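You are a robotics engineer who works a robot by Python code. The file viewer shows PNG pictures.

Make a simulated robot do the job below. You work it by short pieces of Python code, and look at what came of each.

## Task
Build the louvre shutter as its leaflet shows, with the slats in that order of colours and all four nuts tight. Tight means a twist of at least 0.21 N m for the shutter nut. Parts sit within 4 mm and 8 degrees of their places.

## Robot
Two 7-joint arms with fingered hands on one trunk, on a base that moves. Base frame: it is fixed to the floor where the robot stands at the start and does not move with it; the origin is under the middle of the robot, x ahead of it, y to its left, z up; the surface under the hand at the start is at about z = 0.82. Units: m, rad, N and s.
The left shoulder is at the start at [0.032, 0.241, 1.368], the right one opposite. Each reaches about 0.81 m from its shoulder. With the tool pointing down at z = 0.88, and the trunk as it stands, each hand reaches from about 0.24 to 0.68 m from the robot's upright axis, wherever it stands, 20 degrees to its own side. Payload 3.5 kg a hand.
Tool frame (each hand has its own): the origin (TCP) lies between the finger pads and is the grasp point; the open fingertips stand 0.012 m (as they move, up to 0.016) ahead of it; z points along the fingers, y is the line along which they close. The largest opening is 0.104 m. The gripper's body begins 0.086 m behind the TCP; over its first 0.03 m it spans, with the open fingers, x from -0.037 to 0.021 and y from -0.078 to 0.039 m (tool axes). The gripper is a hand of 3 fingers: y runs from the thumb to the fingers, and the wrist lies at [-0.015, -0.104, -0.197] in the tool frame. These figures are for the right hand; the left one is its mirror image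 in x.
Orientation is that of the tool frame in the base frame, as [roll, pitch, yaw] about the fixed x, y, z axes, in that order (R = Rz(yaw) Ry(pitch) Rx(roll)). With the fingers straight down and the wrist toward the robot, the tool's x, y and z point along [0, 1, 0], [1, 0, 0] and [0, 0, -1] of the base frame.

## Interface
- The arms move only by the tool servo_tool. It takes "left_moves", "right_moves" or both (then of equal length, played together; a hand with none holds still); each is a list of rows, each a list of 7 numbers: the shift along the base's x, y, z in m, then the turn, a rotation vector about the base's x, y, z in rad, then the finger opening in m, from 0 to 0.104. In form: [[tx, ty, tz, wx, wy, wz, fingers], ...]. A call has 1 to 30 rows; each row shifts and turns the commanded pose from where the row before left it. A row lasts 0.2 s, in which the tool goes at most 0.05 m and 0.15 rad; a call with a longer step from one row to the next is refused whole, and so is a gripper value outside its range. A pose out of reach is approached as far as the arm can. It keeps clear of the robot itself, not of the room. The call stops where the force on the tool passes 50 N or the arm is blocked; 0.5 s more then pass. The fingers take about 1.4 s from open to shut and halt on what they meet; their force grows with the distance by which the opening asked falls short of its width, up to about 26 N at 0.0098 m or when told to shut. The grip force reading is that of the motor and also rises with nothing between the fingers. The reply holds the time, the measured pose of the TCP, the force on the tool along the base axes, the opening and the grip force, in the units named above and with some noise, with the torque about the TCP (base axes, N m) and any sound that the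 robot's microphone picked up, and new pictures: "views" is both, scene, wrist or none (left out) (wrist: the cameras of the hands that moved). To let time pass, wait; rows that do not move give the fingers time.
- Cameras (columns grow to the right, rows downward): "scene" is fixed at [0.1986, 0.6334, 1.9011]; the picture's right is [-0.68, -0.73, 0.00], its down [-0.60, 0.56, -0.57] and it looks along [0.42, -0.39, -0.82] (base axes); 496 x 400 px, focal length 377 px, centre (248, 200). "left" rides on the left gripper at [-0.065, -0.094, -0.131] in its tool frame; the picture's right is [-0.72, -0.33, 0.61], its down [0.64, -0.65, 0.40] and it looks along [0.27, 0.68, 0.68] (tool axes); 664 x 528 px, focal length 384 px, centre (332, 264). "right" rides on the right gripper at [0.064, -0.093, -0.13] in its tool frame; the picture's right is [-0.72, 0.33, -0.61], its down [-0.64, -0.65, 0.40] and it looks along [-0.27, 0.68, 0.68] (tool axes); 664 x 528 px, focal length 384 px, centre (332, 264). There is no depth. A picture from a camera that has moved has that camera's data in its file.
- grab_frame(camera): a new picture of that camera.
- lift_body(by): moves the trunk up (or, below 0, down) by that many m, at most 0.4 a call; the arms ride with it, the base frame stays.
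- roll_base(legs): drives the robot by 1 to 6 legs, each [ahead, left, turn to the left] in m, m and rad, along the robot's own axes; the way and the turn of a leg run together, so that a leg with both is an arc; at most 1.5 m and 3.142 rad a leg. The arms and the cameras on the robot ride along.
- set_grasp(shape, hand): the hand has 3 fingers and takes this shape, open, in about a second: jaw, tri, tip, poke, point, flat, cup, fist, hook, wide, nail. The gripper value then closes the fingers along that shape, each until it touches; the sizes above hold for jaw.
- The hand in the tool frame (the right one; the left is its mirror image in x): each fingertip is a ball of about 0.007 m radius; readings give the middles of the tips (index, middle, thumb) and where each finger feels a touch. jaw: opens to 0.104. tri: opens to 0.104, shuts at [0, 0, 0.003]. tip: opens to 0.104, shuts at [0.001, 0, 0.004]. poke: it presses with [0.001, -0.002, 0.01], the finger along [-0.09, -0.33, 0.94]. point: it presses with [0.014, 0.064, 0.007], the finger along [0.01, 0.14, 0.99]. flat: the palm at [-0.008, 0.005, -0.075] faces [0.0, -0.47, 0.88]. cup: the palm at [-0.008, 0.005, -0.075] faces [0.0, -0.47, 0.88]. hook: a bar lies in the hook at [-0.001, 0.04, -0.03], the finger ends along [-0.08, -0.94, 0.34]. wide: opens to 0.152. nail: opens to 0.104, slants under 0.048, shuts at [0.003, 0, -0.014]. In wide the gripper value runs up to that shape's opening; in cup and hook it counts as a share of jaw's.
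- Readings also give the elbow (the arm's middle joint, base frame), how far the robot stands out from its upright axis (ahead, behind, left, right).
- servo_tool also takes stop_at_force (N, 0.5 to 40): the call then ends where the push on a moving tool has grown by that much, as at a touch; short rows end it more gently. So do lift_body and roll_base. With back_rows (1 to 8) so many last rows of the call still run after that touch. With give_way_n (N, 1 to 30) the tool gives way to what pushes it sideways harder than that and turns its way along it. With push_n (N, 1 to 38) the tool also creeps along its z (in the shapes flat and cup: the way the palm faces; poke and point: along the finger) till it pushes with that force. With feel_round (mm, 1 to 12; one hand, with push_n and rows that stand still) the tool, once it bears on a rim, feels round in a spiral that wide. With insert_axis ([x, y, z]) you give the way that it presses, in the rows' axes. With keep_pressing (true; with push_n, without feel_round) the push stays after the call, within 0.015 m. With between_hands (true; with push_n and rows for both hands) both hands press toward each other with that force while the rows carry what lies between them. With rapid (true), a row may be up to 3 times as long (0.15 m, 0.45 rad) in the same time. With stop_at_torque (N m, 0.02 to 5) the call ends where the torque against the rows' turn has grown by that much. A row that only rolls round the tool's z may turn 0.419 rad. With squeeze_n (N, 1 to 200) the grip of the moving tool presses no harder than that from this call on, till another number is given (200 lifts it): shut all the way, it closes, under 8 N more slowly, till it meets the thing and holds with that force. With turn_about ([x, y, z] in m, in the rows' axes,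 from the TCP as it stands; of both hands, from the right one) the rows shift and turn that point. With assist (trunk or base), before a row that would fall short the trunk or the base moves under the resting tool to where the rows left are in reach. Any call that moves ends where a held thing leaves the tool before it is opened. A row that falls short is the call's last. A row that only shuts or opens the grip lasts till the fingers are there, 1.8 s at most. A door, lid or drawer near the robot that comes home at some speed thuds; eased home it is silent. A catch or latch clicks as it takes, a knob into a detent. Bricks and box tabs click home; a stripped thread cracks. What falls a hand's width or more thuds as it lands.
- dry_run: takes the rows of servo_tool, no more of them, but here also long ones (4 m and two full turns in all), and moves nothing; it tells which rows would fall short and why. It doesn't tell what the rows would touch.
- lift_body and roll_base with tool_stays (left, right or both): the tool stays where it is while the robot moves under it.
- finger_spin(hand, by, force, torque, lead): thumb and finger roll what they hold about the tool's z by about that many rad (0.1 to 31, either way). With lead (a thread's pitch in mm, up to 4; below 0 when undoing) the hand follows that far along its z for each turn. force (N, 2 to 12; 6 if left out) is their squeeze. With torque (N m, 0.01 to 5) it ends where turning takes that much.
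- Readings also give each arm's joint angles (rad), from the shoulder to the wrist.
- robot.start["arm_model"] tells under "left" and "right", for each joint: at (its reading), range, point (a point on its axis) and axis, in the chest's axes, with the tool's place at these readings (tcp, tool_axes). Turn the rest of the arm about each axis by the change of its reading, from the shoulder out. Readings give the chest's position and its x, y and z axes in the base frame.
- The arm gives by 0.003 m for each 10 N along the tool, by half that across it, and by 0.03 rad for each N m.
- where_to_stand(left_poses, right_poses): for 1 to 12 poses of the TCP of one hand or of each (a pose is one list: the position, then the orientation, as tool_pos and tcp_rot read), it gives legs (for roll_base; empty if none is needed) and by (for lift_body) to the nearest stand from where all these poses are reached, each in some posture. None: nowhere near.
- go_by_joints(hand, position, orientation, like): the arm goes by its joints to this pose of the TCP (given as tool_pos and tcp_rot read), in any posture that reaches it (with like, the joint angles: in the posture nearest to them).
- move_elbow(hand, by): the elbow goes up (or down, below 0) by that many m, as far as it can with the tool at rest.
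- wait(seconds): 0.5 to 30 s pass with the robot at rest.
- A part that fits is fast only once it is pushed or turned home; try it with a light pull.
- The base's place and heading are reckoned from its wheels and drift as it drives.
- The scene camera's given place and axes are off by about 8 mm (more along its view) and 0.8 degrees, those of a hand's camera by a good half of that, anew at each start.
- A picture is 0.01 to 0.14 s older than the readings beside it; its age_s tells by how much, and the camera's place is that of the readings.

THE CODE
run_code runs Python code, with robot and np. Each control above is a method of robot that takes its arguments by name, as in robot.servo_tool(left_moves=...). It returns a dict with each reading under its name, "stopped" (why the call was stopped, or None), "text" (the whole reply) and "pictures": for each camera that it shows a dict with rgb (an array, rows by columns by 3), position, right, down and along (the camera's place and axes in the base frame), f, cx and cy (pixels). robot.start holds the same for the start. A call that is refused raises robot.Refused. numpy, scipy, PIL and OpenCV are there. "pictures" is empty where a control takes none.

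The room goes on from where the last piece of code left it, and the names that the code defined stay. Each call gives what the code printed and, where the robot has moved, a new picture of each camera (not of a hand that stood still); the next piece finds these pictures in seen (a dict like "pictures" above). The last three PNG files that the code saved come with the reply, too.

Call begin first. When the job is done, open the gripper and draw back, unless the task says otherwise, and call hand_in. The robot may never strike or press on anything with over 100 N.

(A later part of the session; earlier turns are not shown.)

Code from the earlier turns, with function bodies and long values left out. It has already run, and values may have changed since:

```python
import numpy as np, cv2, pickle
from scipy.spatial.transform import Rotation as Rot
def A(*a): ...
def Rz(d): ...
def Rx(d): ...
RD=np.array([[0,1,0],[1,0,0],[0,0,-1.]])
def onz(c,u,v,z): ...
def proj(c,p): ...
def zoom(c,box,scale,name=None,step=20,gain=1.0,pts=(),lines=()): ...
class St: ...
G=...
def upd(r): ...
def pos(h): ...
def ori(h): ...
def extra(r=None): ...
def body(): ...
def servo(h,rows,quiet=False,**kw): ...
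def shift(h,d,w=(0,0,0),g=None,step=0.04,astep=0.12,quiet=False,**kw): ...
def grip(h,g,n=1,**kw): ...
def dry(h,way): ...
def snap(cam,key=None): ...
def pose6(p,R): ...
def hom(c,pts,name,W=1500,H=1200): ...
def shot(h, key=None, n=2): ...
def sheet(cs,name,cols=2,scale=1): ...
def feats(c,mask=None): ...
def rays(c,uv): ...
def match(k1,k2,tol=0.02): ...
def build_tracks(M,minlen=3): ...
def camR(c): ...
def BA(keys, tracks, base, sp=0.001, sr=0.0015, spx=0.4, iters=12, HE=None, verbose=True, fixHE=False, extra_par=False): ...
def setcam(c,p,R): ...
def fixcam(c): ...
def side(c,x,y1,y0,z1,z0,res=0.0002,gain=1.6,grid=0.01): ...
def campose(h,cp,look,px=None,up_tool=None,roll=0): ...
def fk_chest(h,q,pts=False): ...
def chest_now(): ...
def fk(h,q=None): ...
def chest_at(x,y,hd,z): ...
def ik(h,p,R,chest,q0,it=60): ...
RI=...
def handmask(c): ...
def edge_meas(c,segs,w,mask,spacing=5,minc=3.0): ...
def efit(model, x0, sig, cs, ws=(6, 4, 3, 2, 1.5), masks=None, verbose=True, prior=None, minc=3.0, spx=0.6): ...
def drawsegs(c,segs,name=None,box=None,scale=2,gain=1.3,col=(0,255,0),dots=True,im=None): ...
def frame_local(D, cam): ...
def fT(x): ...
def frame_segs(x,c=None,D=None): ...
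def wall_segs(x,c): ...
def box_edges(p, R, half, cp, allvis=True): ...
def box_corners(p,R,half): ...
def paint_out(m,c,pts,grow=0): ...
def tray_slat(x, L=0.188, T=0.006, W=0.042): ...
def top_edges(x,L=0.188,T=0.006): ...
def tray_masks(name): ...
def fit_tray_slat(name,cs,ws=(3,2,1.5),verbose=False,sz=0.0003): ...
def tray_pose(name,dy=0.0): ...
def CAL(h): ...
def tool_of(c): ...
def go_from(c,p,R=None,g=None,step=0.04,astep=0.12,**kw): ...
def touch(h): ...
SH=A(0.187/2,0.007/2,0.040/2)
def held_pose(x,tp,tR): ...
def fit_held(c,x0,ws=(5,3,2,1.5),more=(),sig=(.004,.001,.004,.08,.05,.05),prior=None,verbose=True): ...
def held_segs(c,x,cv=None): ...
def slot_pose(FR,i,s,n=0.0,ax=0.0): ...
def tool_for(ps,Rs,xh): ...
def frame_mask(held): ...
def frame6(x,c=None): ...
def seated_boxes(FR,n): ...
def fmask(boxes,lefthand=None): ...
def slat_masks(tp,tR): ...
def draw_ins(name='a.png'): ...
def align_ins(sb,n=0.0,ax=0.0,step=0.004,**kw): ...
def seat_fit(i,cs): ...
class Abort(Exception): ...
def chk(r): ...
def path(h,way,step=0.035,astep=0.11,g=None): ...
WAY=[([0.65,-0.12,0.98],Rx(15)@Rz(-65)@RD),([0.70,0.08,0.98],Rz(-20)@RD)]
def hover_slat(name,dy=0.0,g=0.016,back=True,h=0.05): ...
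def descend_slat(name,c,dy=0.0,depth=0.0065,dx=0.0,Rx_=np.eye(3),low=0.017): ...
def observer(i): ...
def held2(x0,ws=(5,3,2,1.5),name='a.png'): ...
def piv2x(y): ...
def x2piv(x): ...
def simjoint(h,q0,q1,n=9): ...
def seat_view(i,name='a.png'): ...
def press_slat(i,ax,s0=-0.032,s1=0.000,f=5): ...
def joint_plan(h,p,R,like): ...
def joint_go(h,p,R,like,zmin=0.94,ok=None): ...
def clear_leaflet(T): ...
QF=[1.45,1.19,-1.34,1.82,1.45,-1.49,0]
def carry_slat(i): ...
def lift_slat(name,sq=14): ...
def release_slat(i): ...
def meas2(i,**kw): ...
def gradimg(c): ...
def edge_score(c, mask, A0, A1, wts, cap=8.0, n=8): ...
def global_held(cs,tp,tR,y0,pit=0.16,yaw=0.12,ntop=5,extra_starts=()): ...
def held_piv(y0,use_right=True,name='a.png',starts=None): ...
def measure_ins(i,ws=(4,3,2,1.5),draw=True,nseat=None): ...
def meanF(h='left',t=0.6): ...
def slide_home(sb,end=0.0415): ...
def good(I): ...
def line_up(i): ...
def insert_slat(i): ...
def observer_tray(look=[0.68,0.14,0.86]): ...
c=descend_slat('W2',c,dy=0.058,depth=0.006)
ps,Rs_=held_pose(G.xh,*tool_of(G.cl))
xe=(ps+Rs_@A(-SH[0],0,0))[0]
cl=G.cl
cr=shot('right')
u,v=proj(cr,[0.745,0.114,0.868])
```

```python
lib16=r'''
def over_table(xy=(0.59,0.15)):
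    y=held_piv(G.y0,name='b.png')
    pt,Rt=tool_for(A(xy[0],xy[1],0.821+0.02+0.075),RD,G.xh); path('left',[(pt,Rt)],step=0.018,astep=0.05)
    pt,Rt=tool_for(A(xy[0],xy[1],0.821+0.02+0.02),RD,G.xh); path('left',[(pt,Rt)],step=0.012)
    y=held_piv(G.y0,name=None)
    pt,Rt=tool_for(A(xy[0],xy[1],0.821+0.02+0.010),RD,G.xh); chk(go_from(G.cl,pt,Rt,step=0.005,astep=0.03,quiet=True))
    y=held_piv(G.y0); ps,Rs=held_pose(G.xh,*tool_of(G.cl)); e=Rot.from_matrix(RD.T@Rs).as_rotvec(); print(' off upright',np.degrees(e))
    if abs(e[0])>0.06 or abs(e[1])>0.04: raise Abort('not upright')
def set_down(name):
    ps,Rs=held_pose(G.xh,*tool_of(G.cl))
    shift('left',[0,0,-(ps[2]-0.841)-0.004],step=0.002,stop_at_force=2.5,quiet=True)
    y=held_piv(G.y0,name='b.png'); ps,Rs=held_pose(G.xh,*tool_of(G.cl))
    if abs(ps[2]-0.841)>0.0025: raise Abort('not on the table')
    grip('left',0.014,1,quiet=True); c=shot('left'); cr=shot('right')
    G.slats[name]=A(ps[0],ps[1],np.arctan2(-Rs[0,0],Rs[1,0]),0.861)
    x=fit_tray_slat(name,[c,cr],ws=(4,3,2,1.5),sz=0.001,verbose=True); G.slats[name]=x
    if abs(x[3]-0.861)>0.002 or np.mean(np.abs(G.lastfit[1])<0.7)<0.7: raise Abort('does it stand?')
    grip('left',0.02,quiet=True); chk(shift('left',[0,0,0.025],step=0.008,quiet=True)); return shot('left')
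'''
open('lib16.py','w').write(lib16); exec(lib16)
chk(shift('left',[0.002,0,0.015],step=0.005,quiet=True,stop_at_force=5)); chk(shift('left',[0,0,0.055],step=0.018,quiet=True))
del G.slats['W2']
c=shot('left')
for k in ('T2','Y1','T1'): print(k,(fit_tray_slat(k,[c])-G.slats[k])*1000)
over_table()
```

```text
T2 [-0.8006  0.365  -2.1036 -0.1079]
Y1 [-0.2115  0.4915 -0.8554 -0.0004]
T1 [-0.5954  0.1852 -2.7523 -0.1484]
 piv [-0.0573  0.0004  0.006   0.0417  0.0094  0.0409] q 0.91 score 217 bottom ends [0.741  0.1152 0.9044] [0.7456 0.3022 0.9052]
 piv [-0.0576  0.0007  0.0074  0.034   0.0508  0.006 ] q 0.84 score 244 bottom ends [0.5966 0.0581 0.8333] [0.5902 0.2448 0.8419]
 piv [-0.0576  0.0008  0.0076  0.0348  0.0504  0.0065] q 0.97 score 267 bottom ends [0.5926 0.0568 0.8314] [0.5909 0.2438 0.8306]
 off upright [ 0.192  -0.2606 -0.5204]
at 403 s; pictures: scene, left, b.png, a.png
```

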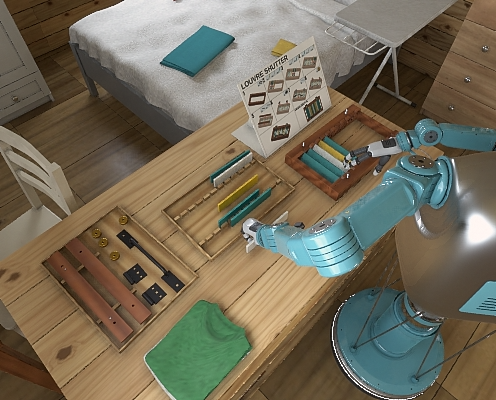

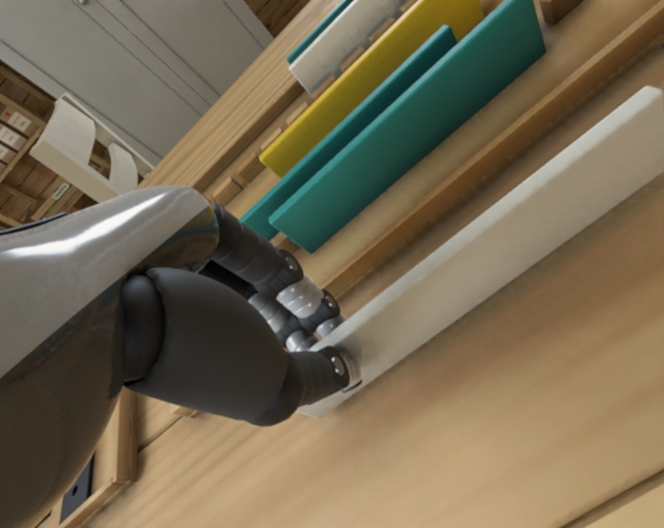

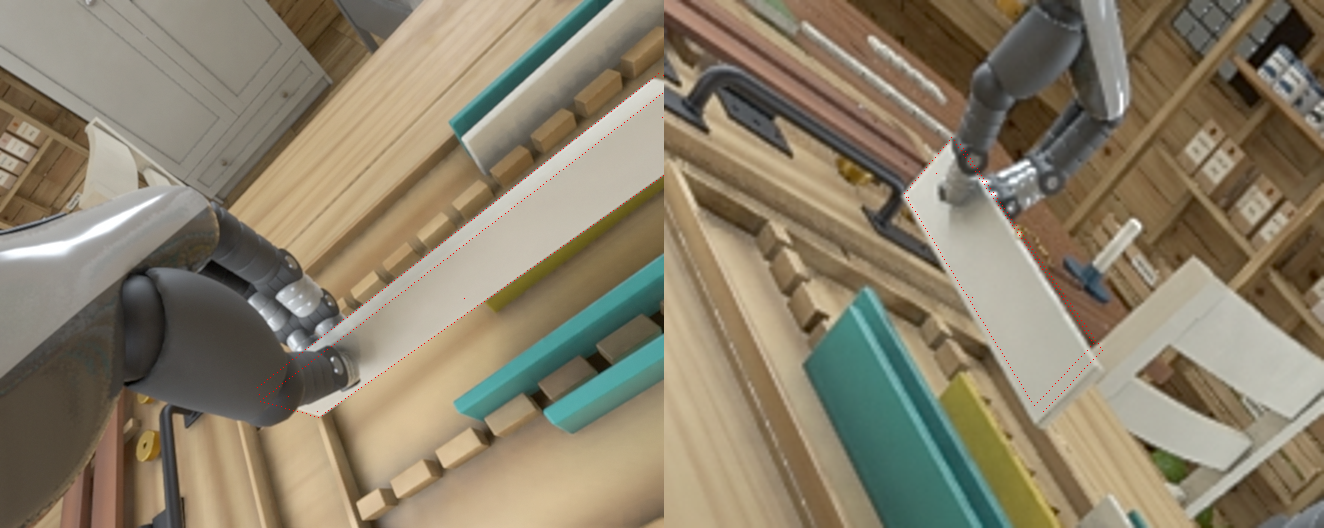

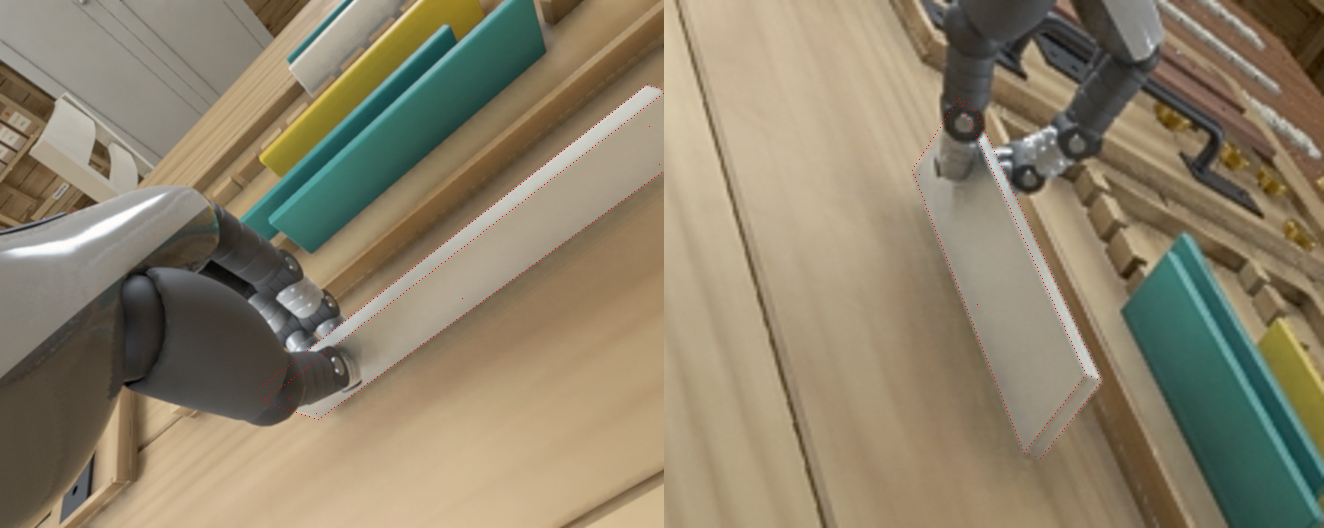

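```python
c=set_down('W2'); c=descend_slat('W2',c); lift_slat('W2',sq=200)
for i in (5,6,7):
    pt,Rt=tool_for(*slot_pose(G.FR,i,-0.042),G.xh); q,e,el=ik('left',pt+[0,-0.015,0.04],Rt,chest_now(),QF); print(i,q,round(e,4))
```

```text
L t 404.6 p [0.5893, 0.2074, 0.853] rpy [178.2   3.2  90.9] F [0.5, -0.1, -0.1] M [0.01, 0.02, -0.03] w 0.0011 gf 25.9 STOP:stopped in row 7 (left hand): the force on the tool changed by as much as was asked; the commanded pose now lies on the row's line, as far along as the tool got
   | left_touch: [[-0.0066, 0.0036, 0.0041], [0.0107, 0.0043, 0.0033], [0.0002, -0.0044, 0.0024]]
   | left joints allow a turn about the tool's z of: [5.411, -2.443]
   | stopped in row 7 (left hand): the force on the tool changed by as much as was asked; the commanded pose now lies on the row's line, as far along as the tool got
 piv [-0.0577  0.0007  0.0075  0.0358  0.0584  0.0065] q 0.97 score 260 bottom ends [0.5909 0.0561 0.8213] [0.5893 0.2431 0.8221]
fit n 277 med 0.2 in 0.97 x [ 0.5896  0.1496 -0.0087  0.8608] sd [0.128  0.4067 0.5781 0.182 ]
 low hover err [  2.2   2.1 -19.6]
 low hover err [ -1.5   0.4 -16.2]
 astride [-0.3 -0.7  6.7] slat moved [-0.7  0.1  0.3  0.1]
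 grip 0.0018 26.0 ['left_touch: [[-0.0071, 0.0026, 0.0045], [0.0112, 0.0043, 0.0029], [0.0018, -0.0035, 0.0026]]']
 piv [ 0.0002  0.0008  0.0084  0.0645 -0.0022  0.0778] q 0.96 score 170 bottom ends [0.5785 0.0563 0.9054] [0.5948 0.2426 0.9044]
5 [ 1.5264  0.4459 -1.4895  0.922   1.4404 -1.4905 -0.2042] 0.0
6 [ 1.5192  0.271  -1.414   0.6345  1.378  -1.5032 -0.3226] 0.0
7 [ 1.5087  0.1559 -1.2983  0.4723  1.2576 -1.5117 -0.3813] 0.0166
at 419 s; pictures: scene, left, b.png, a.png
```

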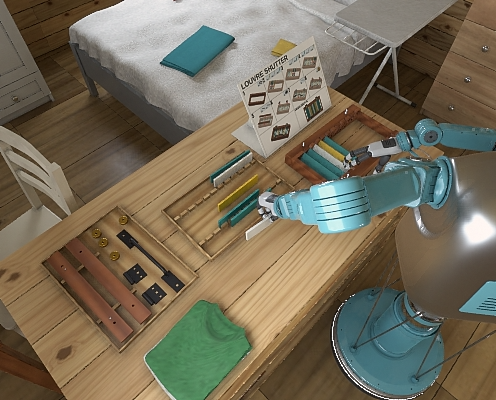

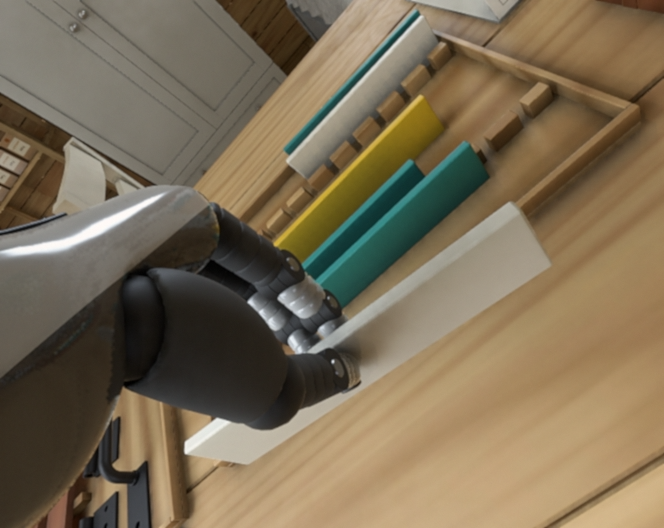

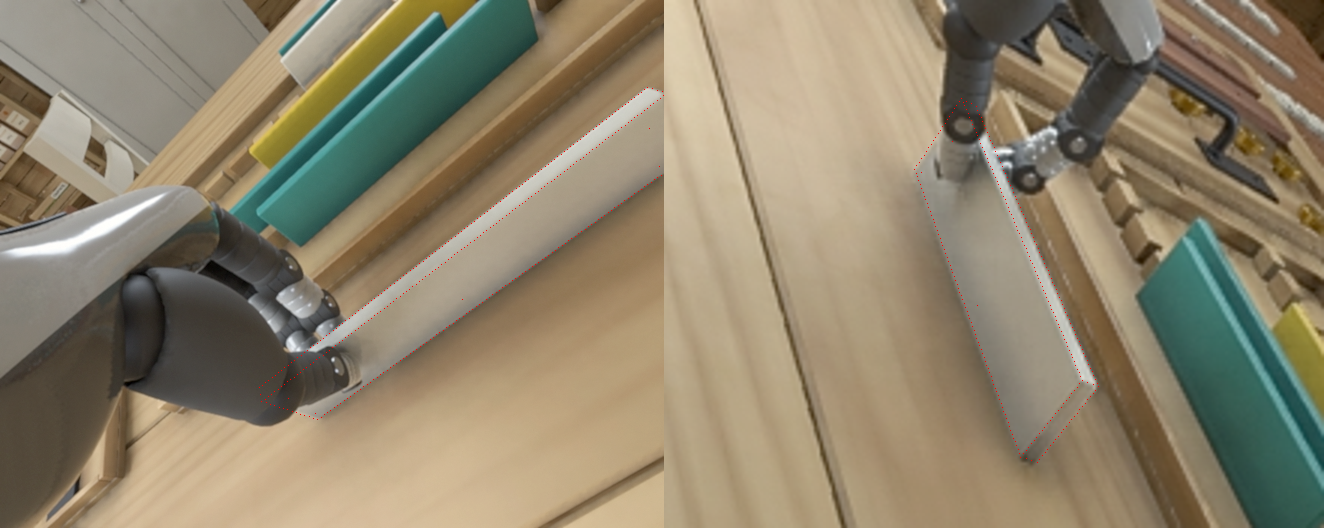

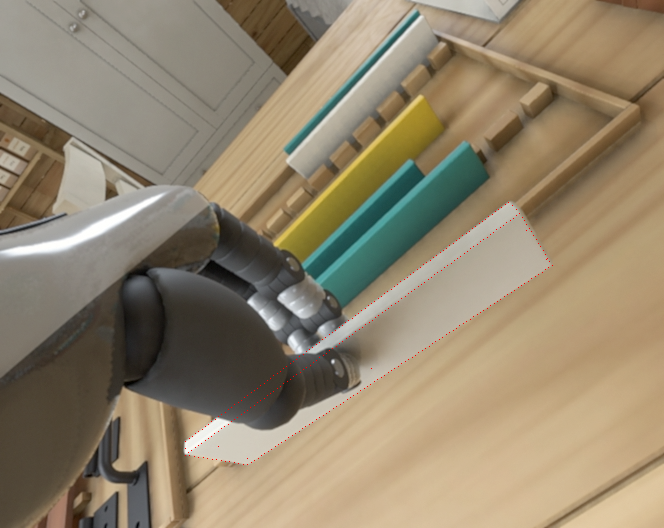

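```python
path('left',[([0.69,0.11,0.99],RD)],step=0.025)
carry_slat(5); line_up(5); insert_slat(5); release_slat(5)
```

```text
[ 1.5309  1.132  -1.4465  1.7707  1.463  -1.4521  0.0158] 1.702855978570822e-16 [[ 0.6919  0.1107  0.9915]
 [ 0.7075  0.0958  0.9681]
 [ 0.7185  0.0742  0.9458]
 [ 0.7247  0.0454  0.9264]
 [ 0.7262  0.0102  0.9119]
 [ 0.7229 -0.0301  0.9043]
 [ 0.7153 -0.0736  0.9047]
 [ 0.7037 -0.1182  0.9139]
 [ 0.6885 -0.1614  0.9317]
 [ 0.6704 -0.2015  0.9575]
 [ 0.65   -0.237   0.99  ]]
Traceback (most recent call last):
  File "code80", line 3, in <module>
    carry_slat(5); line_up(5); insert_slat(5); release_slat(5)
    ~~~~~~~~~~^^^
Abort: joint way not clear
at 424 s; pictures: scene, right, left
```

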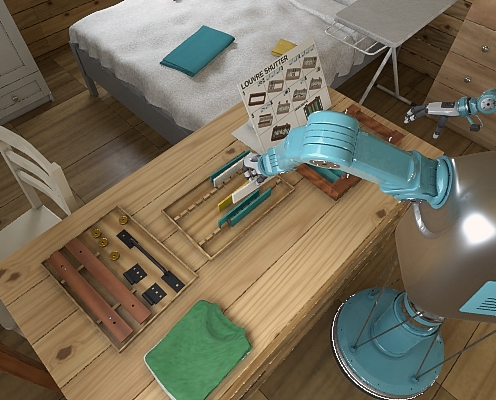

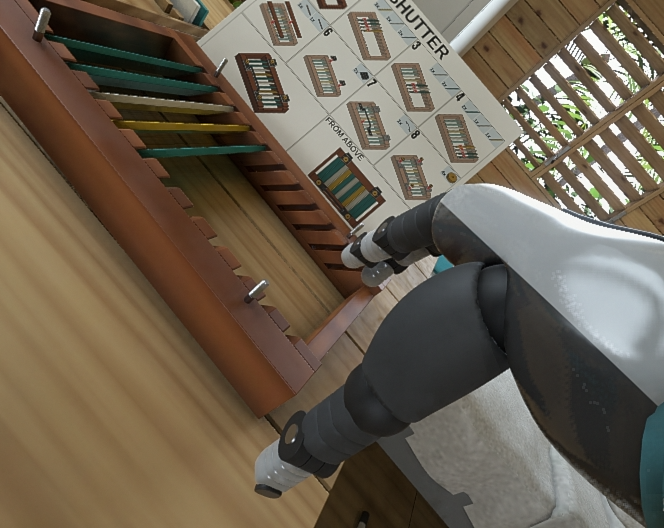

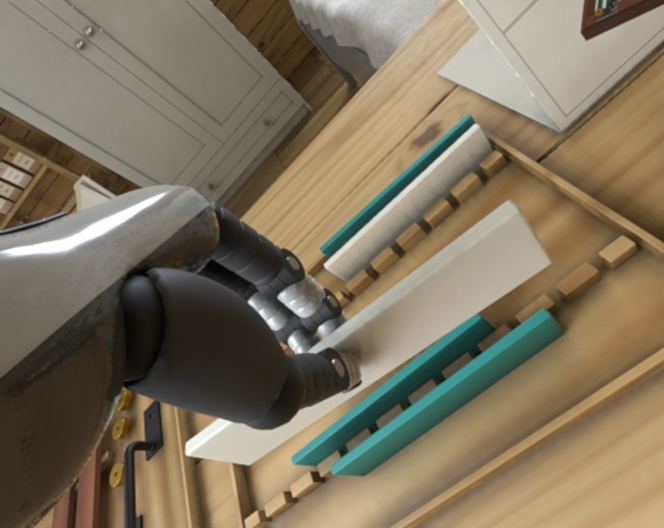

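```python
lib17=r'''
def elbow_to(h,z):
    for i in range(3):
        d=z-G.r[h+'_elbow'][2]
        if abs(d)<0.025: break
        e0=G.r[h+'_elbow'][2]; upd(robot.move_elbow(hand=h,by=float(np.clip(d,-0.15,0.15))))
        if abs(G.r[h+'_elbow'][2]-e0)<0.01: break
    print(' elbow',G.r[h+'_elbow'],G.r[h+'_joint angles'])
def carry_slat(i):
    observer(i)
    by=G.r['robot x, y, heading'][1]
    path('left',[([0.72,by+0.22,0.99],RD)],step=0.03)
    if G.r['left_elbow'][2]>1.25: elbow_to('left',1.22)
    y=max(G.FR[1]+0.1377-0.031*i-0.03,by-0.11)
    joint_go('left',[0.65,y,0.99],Rx(30)@Rz(-85)@RD,QF,ok=clear_leaflet,zmin=0.955)
    pt,Rt=tool_for(*slot_pose(G.FR,i,-0.042),G.xh)
    path('left',[(pt+[0,-0.005,0.035],Rt),(pt,Rt)],step=0.025,astep=0.08)
    held_piv(G.y0,name='b.png')
'''
open('lib17.py','w').write(lib17); exec(lib17)
carry_slat(5); line_up(5); insert_slat(5); release_slat(5)
```

```text
elbow [0.3911, 0.2741, 1.2228] [1.703, 2.278, -1.73, 2.135, 0.977, -1.011, 0.915]
 joints [1.552, 1.14, -1.452, 1.778, 1.473, -1.457, 0.014] elbow [0.6106, 0.0316, 1.2097]
 piv [-0.0006  0.0008  0.0081  0.0624  0.0125  0.0334] q 0.80 score 179 bottom ends [ 0.5519 -0.363   0.8841] [ 0.7389 -0.3665  0.8844]
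 near [ -3.4   0.1 -21.9] far [ -3.5   2.  -25.6] tilt 2.1 | hand [0.093 0.019 0.03 ] q [0.84 0.85 0.82] 198 fr [ 0.6487 -0.3313  0.001   0.8668]
 near [  2.1  -0.8 -10.8] far [  2.1  -0.4 -12.2] tilt 0.4 | hand [0.097 0.022 0.034] q [0.78 0.88 0.8 ] 206 fr [ 0.6488 -0.3318 -0.0002  0.8657]
 near [ 1.5  0.7 -8.1] far [ 1.5  0.1 -8.9] tilt -0.1 | hand [0.097 0.032 0.028] q [0.8  0.86 0.76] 205 fr [ 0.6492 -0.3317  0.0007  0.8661]
 near [ 0.2  0.6 -5.7] far [ 0.2 -0.8 -7.5] tilt -0.9 | hand [0.082 0.038 0.025] q [0.79 0.85 0.82] 192 fr [ 0.6486 -0.331   0.0008  0.8666]
 near [-1.1 -2.2 -9. ] far [-1.1 -1.  -7.5] tilt 0.9 | hand [0.099 0.033 0.028] q [0.81 0.87 0.73] 194 fr [ 0.6481 -0.3316  0.      0.8668]
 near [-0.6 -0.2 -7.4] far [-0.6 -0.4 -7.8] tilt 0.1 | hand [0.098 0.032 0.028] q [0.79 0.89 0.77] 217 fr [ 0.6479 -0.3322  0.0003  0.8658]
 near [-1.5 -0.9  7.3] far [-1.7 -1.1 16.6] tilt -2.0 | hand [ 0.062 -0.02   0.03 ] q [0.81 0.85 0.84] 217 fr [ 0.6481 -0.332   0.0023  0.8657]
  F slot axes [ 3.3  1.3 -1.4]
  F slot axes [ 2.7  0.5 -1.6]
  F slot axes [-0.2  0.2 -0.6]
L t 453.0 p [0.6497, -0.3429, 0.8617] rpy [-145.4    0.2    2.4] F [-1.0, -0.1, -0.6] M [0.05, -0.04, 0.04] w 0.0013 gf 26.7
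at 458 s; pictures: scene, right, left, a.png, b.png
```

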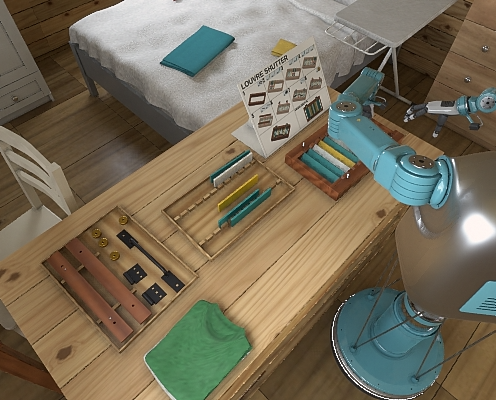

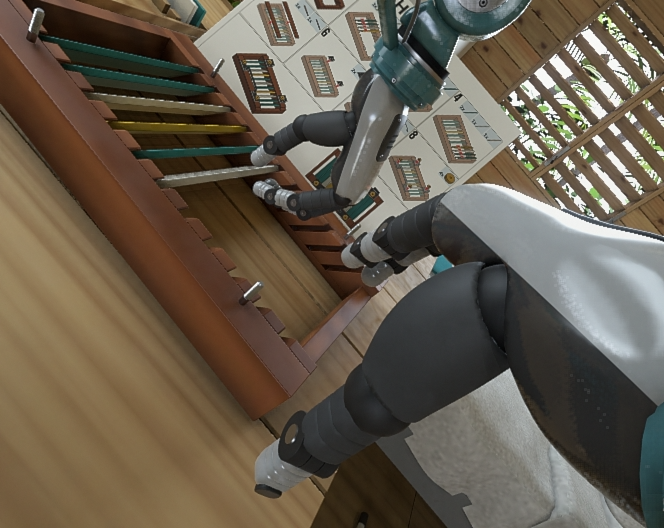

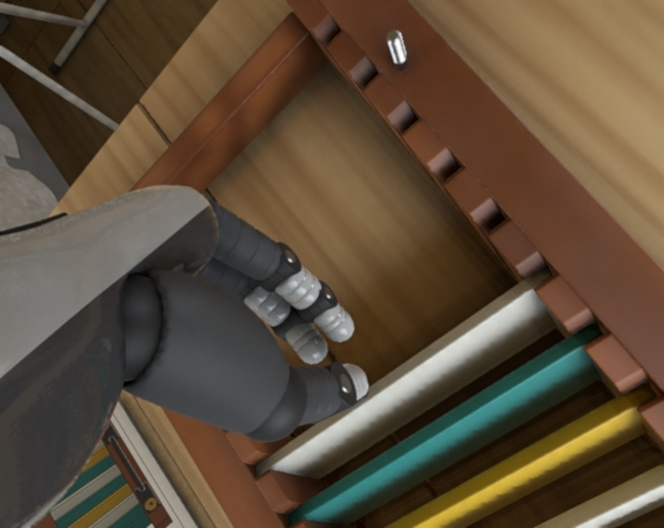

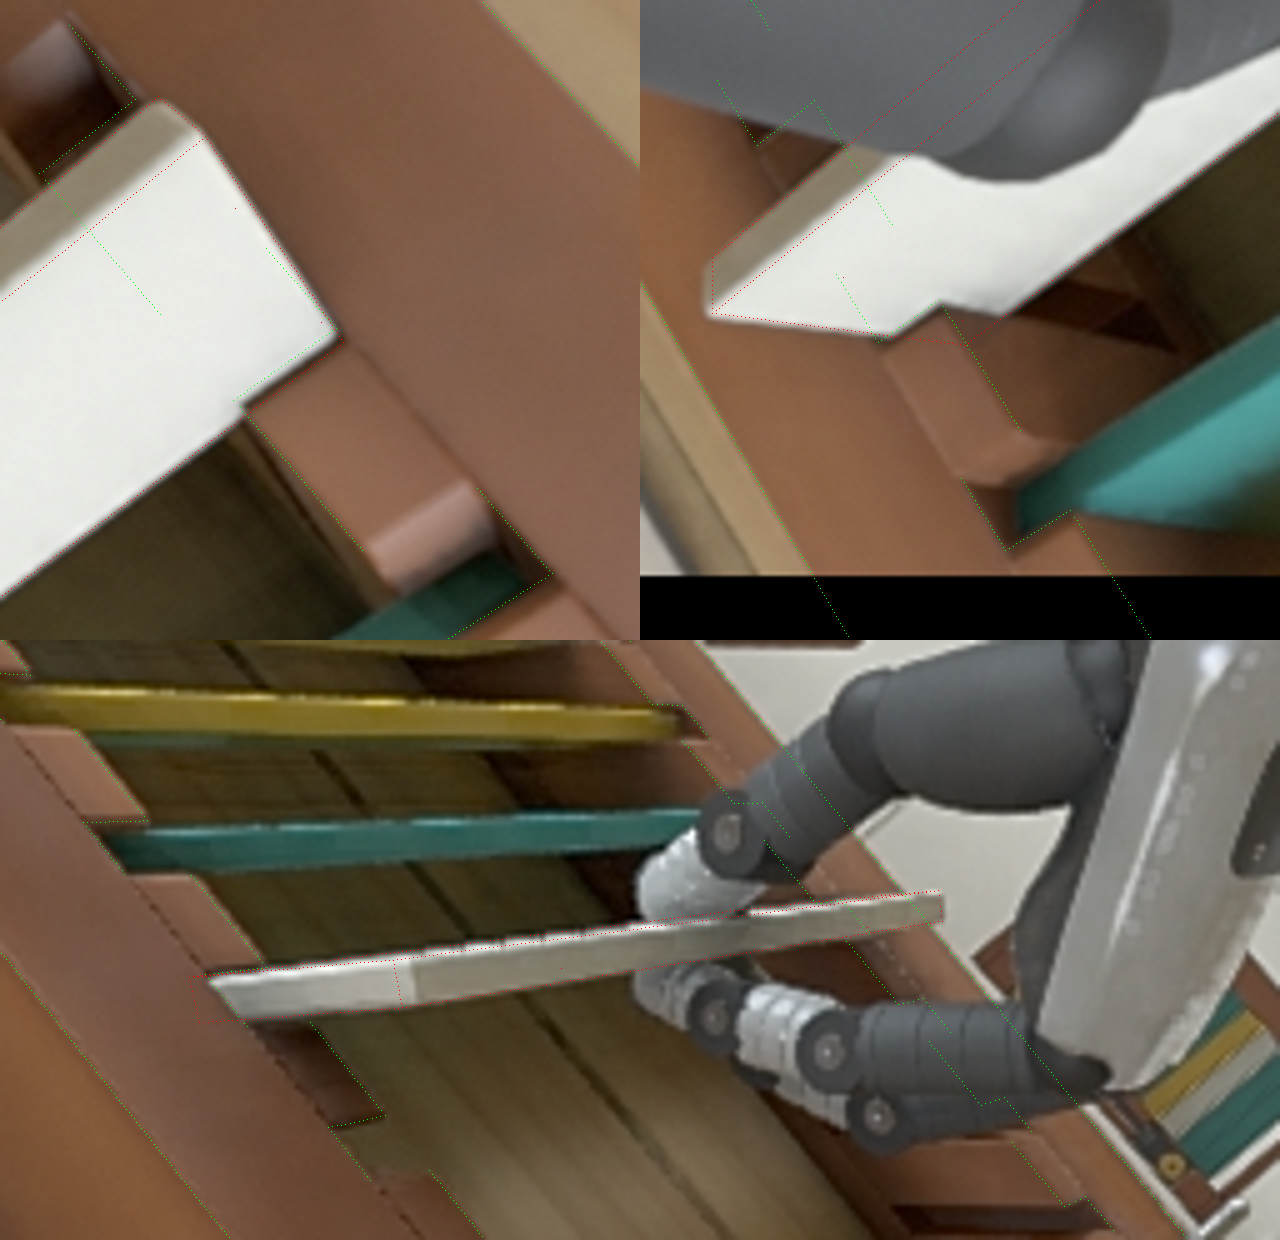

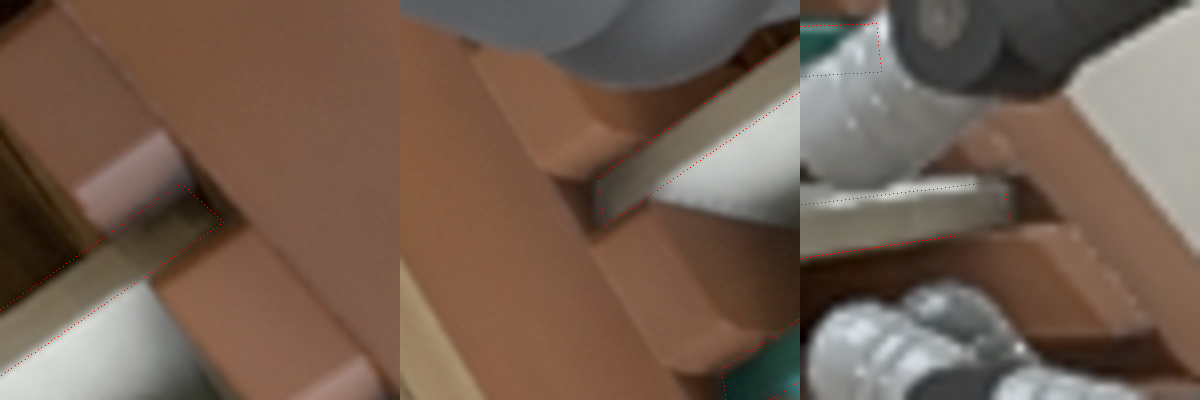

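```python
cl=shot('left'); cr=shot('right')
for c in (cl,cr): efit(frame_segs,G.FR,[.01,.01,.03,.001],[c],ws=(9,6,4,3,2,1.5),masks=fmask(seated_boxes(G.FR,6),tool_of(cl)))
body()
for st in [(0.098,-0.27,-50,1.23),(0.098,-0.30,-55,1.23),(0.098,-0.28,-60,1.23)]:
    ch=chest_at(*st); print(st)
    for n,p,R,q0 in [('T5end',[0.884,0.13,0.865],RD,[1.5,1.8,-1.9,1,1.7,-.5,.3]),('T5hi',[0.884,0.13,0.95],RD,[1.5,1.8,-1.9,1,1.7,-.5,.3]),('T2',[0.72,0.23,0.865],RD,[1.5,1.8,-1.9,1,1.7,-.5,.3]),('s11',[0.65,-0.54,0.94],RI,QF)]:
        q,e,el=ik('left',p,R,ch,q0); print('  ',n,np.round(q,2),round(e,4),el)
```

```text
fit n 180 med 0.27 in 0.83 x [ 0.6485 -0.3318  0.0021  0.8659] sd [0.0377 0.0919 0.5289 0.0654]
fit n 216 med 0.17 in 0.88 x [ 0.6487 -0.3323 -0.003   0.866 ] sd [0.1418 0.1524 0.6435 0.1176]
base [0.0903, -0.127, -0.873] chest [0.1141, -0.158, 1.2338] lean 6.1 travel [-0.327, 0.427] out [0.625, 0.24, 0.442, 0.384]
(0.098, -0.27, -50, 1.23)
   T5end [ 2.97  1.98 -2.46  0.49  1.33 -0.81 -0.49] 0.0142 [0.5307 0.0306 1.1231]
   T5hi [ 1.82  1.81 -2.02  0.78  1.94 -0.7  -0.27] 0.0 [0.5173 0.0694 1.2088]
   T2 [ 2.15  2.41 -1.94  1.08  1.6  -0.78 -0.52] 0.0 [0.3722 0.1222 1.1254]
   s11 [ 1.53  0.37 -1.5   0.8   1.44 -1.53 -0.26] 0.0 [ 0.5655 -0.3267  1.1858]
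(0.098, -0.3, -55, 1.23)
   T5end [ 2.95  1.86 -2.57  0.04  1.9  -0.83 -0.9 ] 0.0414 [ 0.5682 -0.0404  1.153 ]
   T5hi [ 2.42  1.89 -1.93  0.41  1.5  -0.95 -0.58] 0.0 [ 0.5432 -0.0023  1.1743]
   T2 [ 2.3   2.41 -1.65  0.74  1.48 -0.98 -0.83] 0.0 [0.4136 0.0565 1.1068]
   s11 [ 1.53  0.68 -1.55  1.19  1.49 -1.51 -0.11] 0.0 [ 0.6074 -0.315   1.1918]
(0.098, -0.28, -60, 1.23)
   T5end [ 2.73  1.91 -2.04  0.06  1.52 -0.83 -0.9 ] 0.0121 [ 0.5735 -0.0375  1.1541]
   T5hi [ 2.26  2.03 -1.72  0.55  1.42 -0.97 -0.51] 0.0 [0.535  0.0102 1.1653]
   T2 [ 2.25  2.51 -1.58  0.78  1.47 -0.99 -0.81] 0.0 [0.4119 0.0578 1.1041]
   s11 [ 1.52  0.78 -1.54  1.22  1.49 -1.51 -0.08] 0.0 [ 0.6154 -0.3134  1.1921]
at 459 s; pictures: scene
```

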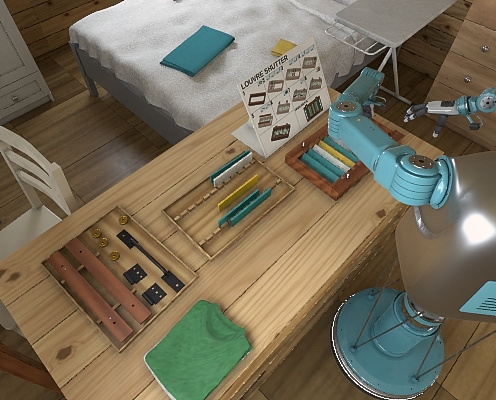

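```python
p,R=tray_pose('T2')
path('left',[(pos('left')+[0,0.01,0.05],ori('left'))]+WAY+[(p+[-0.032,0,0.05],R)],g=0.05)
grip('left',0.05,2,quiet=True); observer_tray([0.74,0.14,0.86]); c=shot('left'); print(c['tips'],G.r['left_joint angles'],G.r['left_elbow'])
for k in G.slats:
    x=fit_tray_slat(k,[c],ws=(4,3,2,1.5)); print(k,x,(x-G.slats[k])*1000)
    if k in ('T2','T1','Y1'): G.slats[k]=x
def tips_on(name,c,h,dy=0):
    p,R=tray_pose(name,dy); m=c['tips'][:2].mean(0); return p+[0,0,h+0.007]-R@m,R
go_from(c,*tips_on('T2',c,0.008),step=0.012); c=shot('left'); G.slats['T2']=fit_tray_slat('T2',[c])
tp,tR=tool_of(c); p,R=tray_pose('T2'); print([np.round(R.T@(tp+tR@t-p)*1000,1) for t in c['tips']])
```

```text
[[-0.0062  0.0326  0.0042]
 [ 0.0113  0.0319  0.0042]
 [ 0.0004 -0.0337  0.0023]] [1.634, 2.374, -1.986, 2.035, 0.831, -0.677, 0.944] [0.3596, 0.2799, 1.2307]
T1 [0.6995 0.1202 0.0122 0.8672] [-0.0678 -0.0153 -2.4809 -0.3501]
T2 [0.7241 0.1533 0.0204 0.8675] [-0.4919 -0.0219  0.4946 -0.0649]
Y1 [0.7738 0.111  0.0207 0.8675] [-0.2198 -0.4544  1.1378 -0.0137]
W3 [0.8632 0.0526 0.0132 0.8682] [-0.3911 -0.3267  1.4746  0.1396]
T5 [ 0.8826  0.0491 -0.0121  0.8683] [ 0.3538 -0.4512 10.1433 -0.0465]
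L t 467.6 p [0.6925, 0.1517, 0.8886] rpy [-179.8   -0.2   91.2] F [0.4, -0.5, 0.2] M [-0.03, 0.01, -0.02] w 0.0478 gf 0.0 
   | left joints allow a turn about the tool's z of: [0.349, -2.269]
[array([ -7.4,   0.2, -16.6]), array([ 10.1,  -0.4, -16.6]), array([ -0.4, -66. , -18.7])]
at 468 s; pictures: scene, right, left
```

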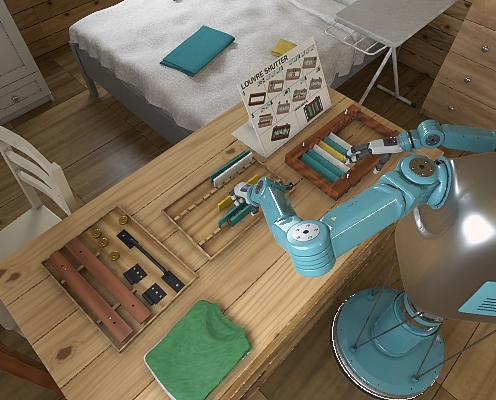

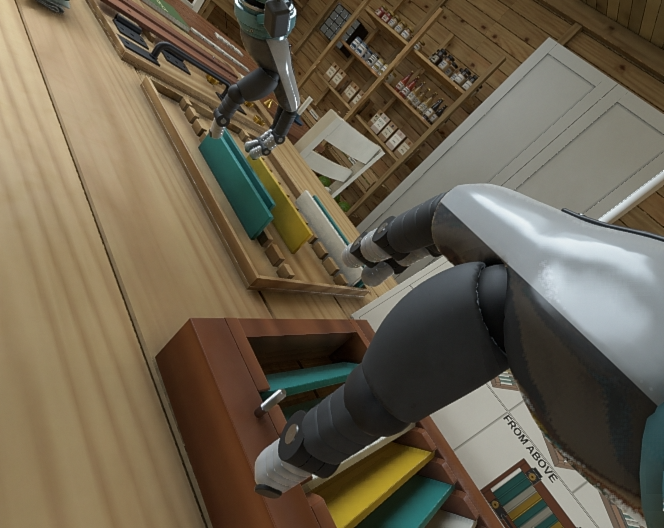

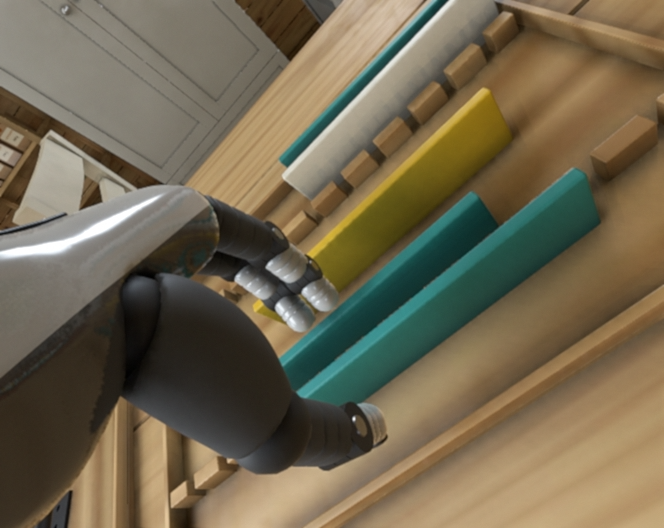

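```python
shift('left',[0,0,-0.014],step=0.002,stop_at_force=2.5)
ax=R[:,0]
shift('left',ax*0.02,step=0.003,push_n=3)
c=shot('left'); x0=G.slats['T2'].copy(); G.slats['T2']=x0+np.r_[ax[:2]*0.02,0,0]
x=fit_tray_slat('T2',[c],ws=(9,6,4,3,2,1.5),verbose=True); print((x-x0)*1000)
drawsegs(c,box_edges(*tray_slat(x),c['position']),'a.png',col=(255,0,0))
```

```text
L t 469.9 p [0.6911, 0.1508, 0.8799] rpy [-179.9   -0.1   91.1] F [-0.6, -0.9, 2.0] M [-0.01, -0.08, 0.01] w 0.05 gf 0.0 STOP:stopped in row 6 (left hand): the force on the tool changed by as much as was asked; the commanded pose now lies on the row's line, as far along as the tool got
   | left_touch: [[-0.0083, 0.0349, 0.0117], -, -]
   | left joints allow a turn about the tool's z of: [0.349, -2.269]
   | stopped in row 6 (left hand): the force on the tool changed by as much as was asked; the commanded pose now lies on the row's line, as far along as the tool got
L t 471.8 p [0.6904, 0.1707, 0.8802] rpy [180.   -0.1  91.1] F [0.4, -0.7, 1.9] M [-0.04, -0.06, -0.02] w 0.05 gf 0.1 
   | left_touch: [[-0.0101, 0.0339, 0.0122], -, -]
   | left joints allow a turn about the tool's z of: [0.349, -2.443]
fit n 56 med 0.09 in 0.93 x [0.724  0.1738 0.0244 0.8675] sd [0.3275 3.9987 2.8263 0.2969]
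[-0.6745 19.9893 -1.5092 -0.0022]
at 472 s; pictures: scene, left, a.png
```

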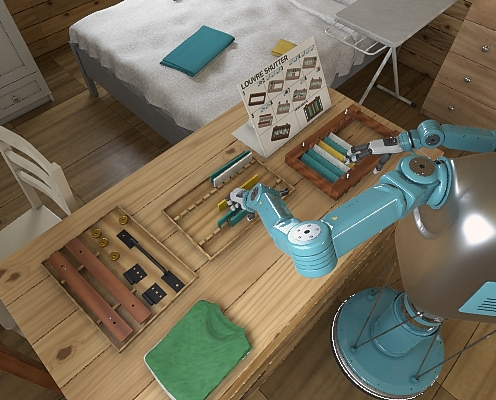

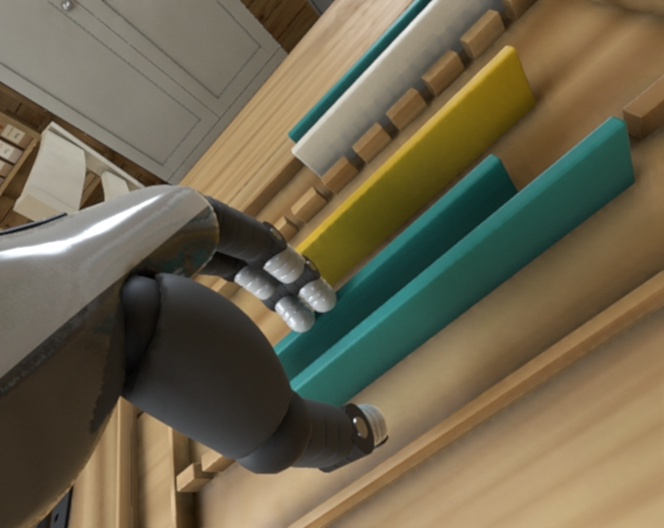

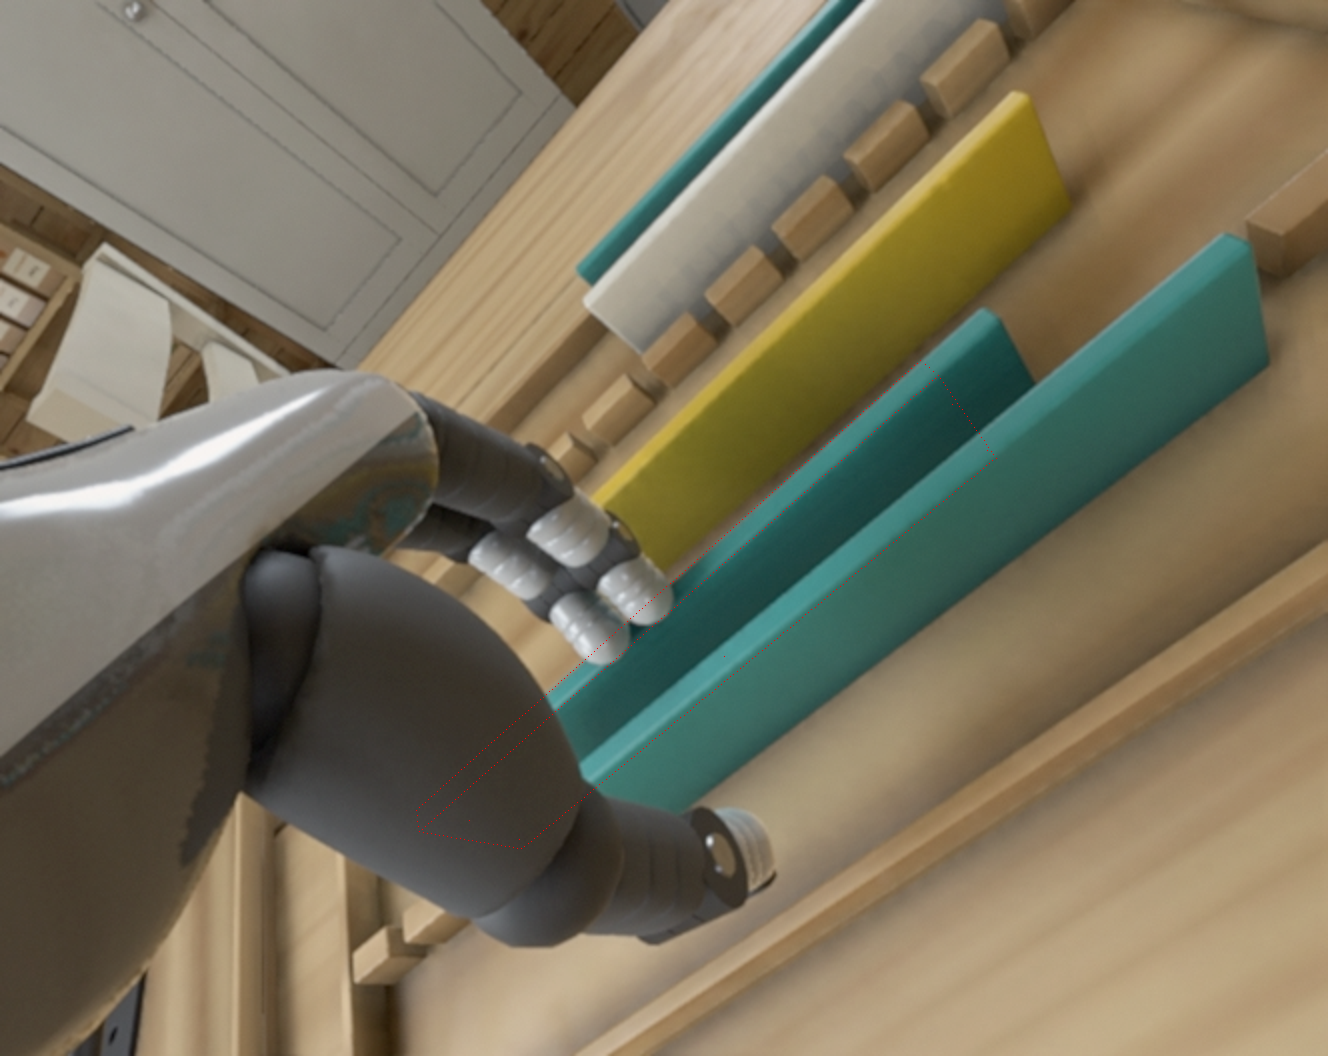

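```python
G.slats['T2']=x0
chk(shift('left',[0,0,0.03],step=0.01,quiet=True))
c=hover_slat('T2',dy=0.072,g=0.015,back=False,h=0.04)
c=descend_slat('T2',c,dy=0.072,depth=0.006); extra()
for k in ('T1','Y1'): print(k,(fit_tray_slat(k,[c])-G.slats[k])*1000)
```

```text
T2 [0.7247 0.1558 0.0184 0.8675] moved [ 0.1  2.  -7.6 -0. ] q 0.84 [1.463, 2.302, -1.976, 1.745, 1.152, -0.401, 0.686] [0.3824, 0.2743, 1.254]
 low hover err [ -1.    0.3 -19.6]
 astride [71.7  2.2  6.1] slat moved [-0.3 -0.  -0.5  0.1]
   | left_mean force: [-0.3, -0.11, -0.01]
   | right_mean force: [0.36, 0.25, 0.19]
T1 [ 0.5602 -0.2823  1.2433 -0.7195]
Y1 [ 0.841   0.3513  0.3203 -0.5606]
at 478 s; pictures: scene, left
```

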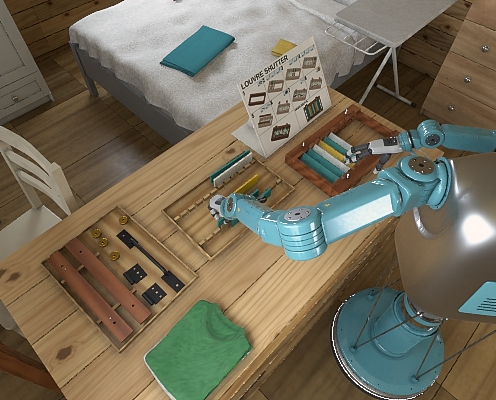

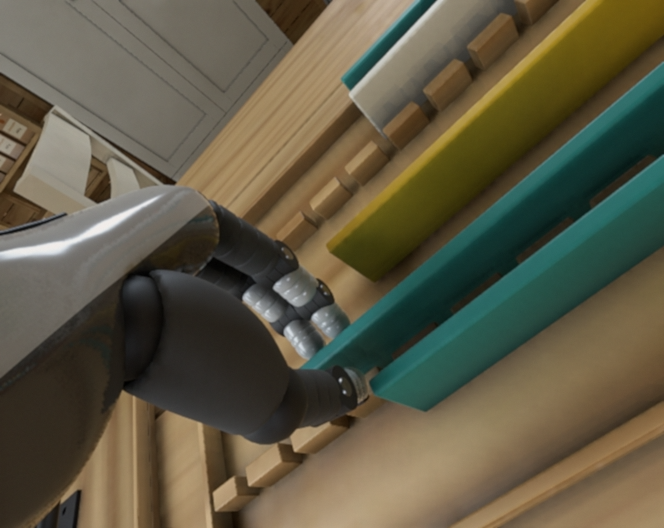

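```python
G.y0=x2piv(G.xh); G.y0[1]=0; G.y0[3:]=[0.04,0,0]
shift('left',[-0.001,0,-0.001],quiet=True)
grip('left',0.0,1,squeeze_n=200,quiet=True); print(touch('left'))
chk(shift('left',[0.012,0,0.004],step=0.003,quiet=True,stop_at_force=5))
chk(shift('left',[0.002,0,0.015],step=0.005,quiet=True,stop_at_force=5)); chk(shift('left',[0,0,0.055],step=0.018,quiet=True))
del G.slats['T2']; c=shot('left')
for k in ('Y1','T1'): print(k,(fit_tray_slat(k,[c])-G.slats[k])*1000)
observer_tray(); over_table()
```

```text
['left_touch: [[-0.0115, 0.0025, 0.0048], [0.0108, 0.002, 0.0039], [-0.0004, -0.0046, 0.0029]]']
Y1 [-0.5012 -0.0164 11.0287  0.0041]
T1 [ 0.1169 -0.3009  0.5803 -0.2233]
 piv [-0.0695  0.0008  0.0101  0.0497  0.0423 -0.0014] q 0.88 score 234 bottom ends [0.7384 0.0659 0.8934] [0.7348 0.2527 0.9014]
 piv [-0.0711  0.0008  0.0102  0.0558  0.0387  0.0265] q 0.95 score 264 bottom ends [0.5839 0.0546 0.8388] [0.5882 0.2415 0.8388]
 piv [-0.07    0.0007  0.0101  0.0515  0.034   0.0196] q 0.82 score 231 bottom ends [0.5924 0.0583 0.8321] [0.5904 0.2453 0.8316]
 off upright [-0.0375 -0.1603 -0.6007]
at 493 s; pictures: scene, right, left, b.png, a.png
```

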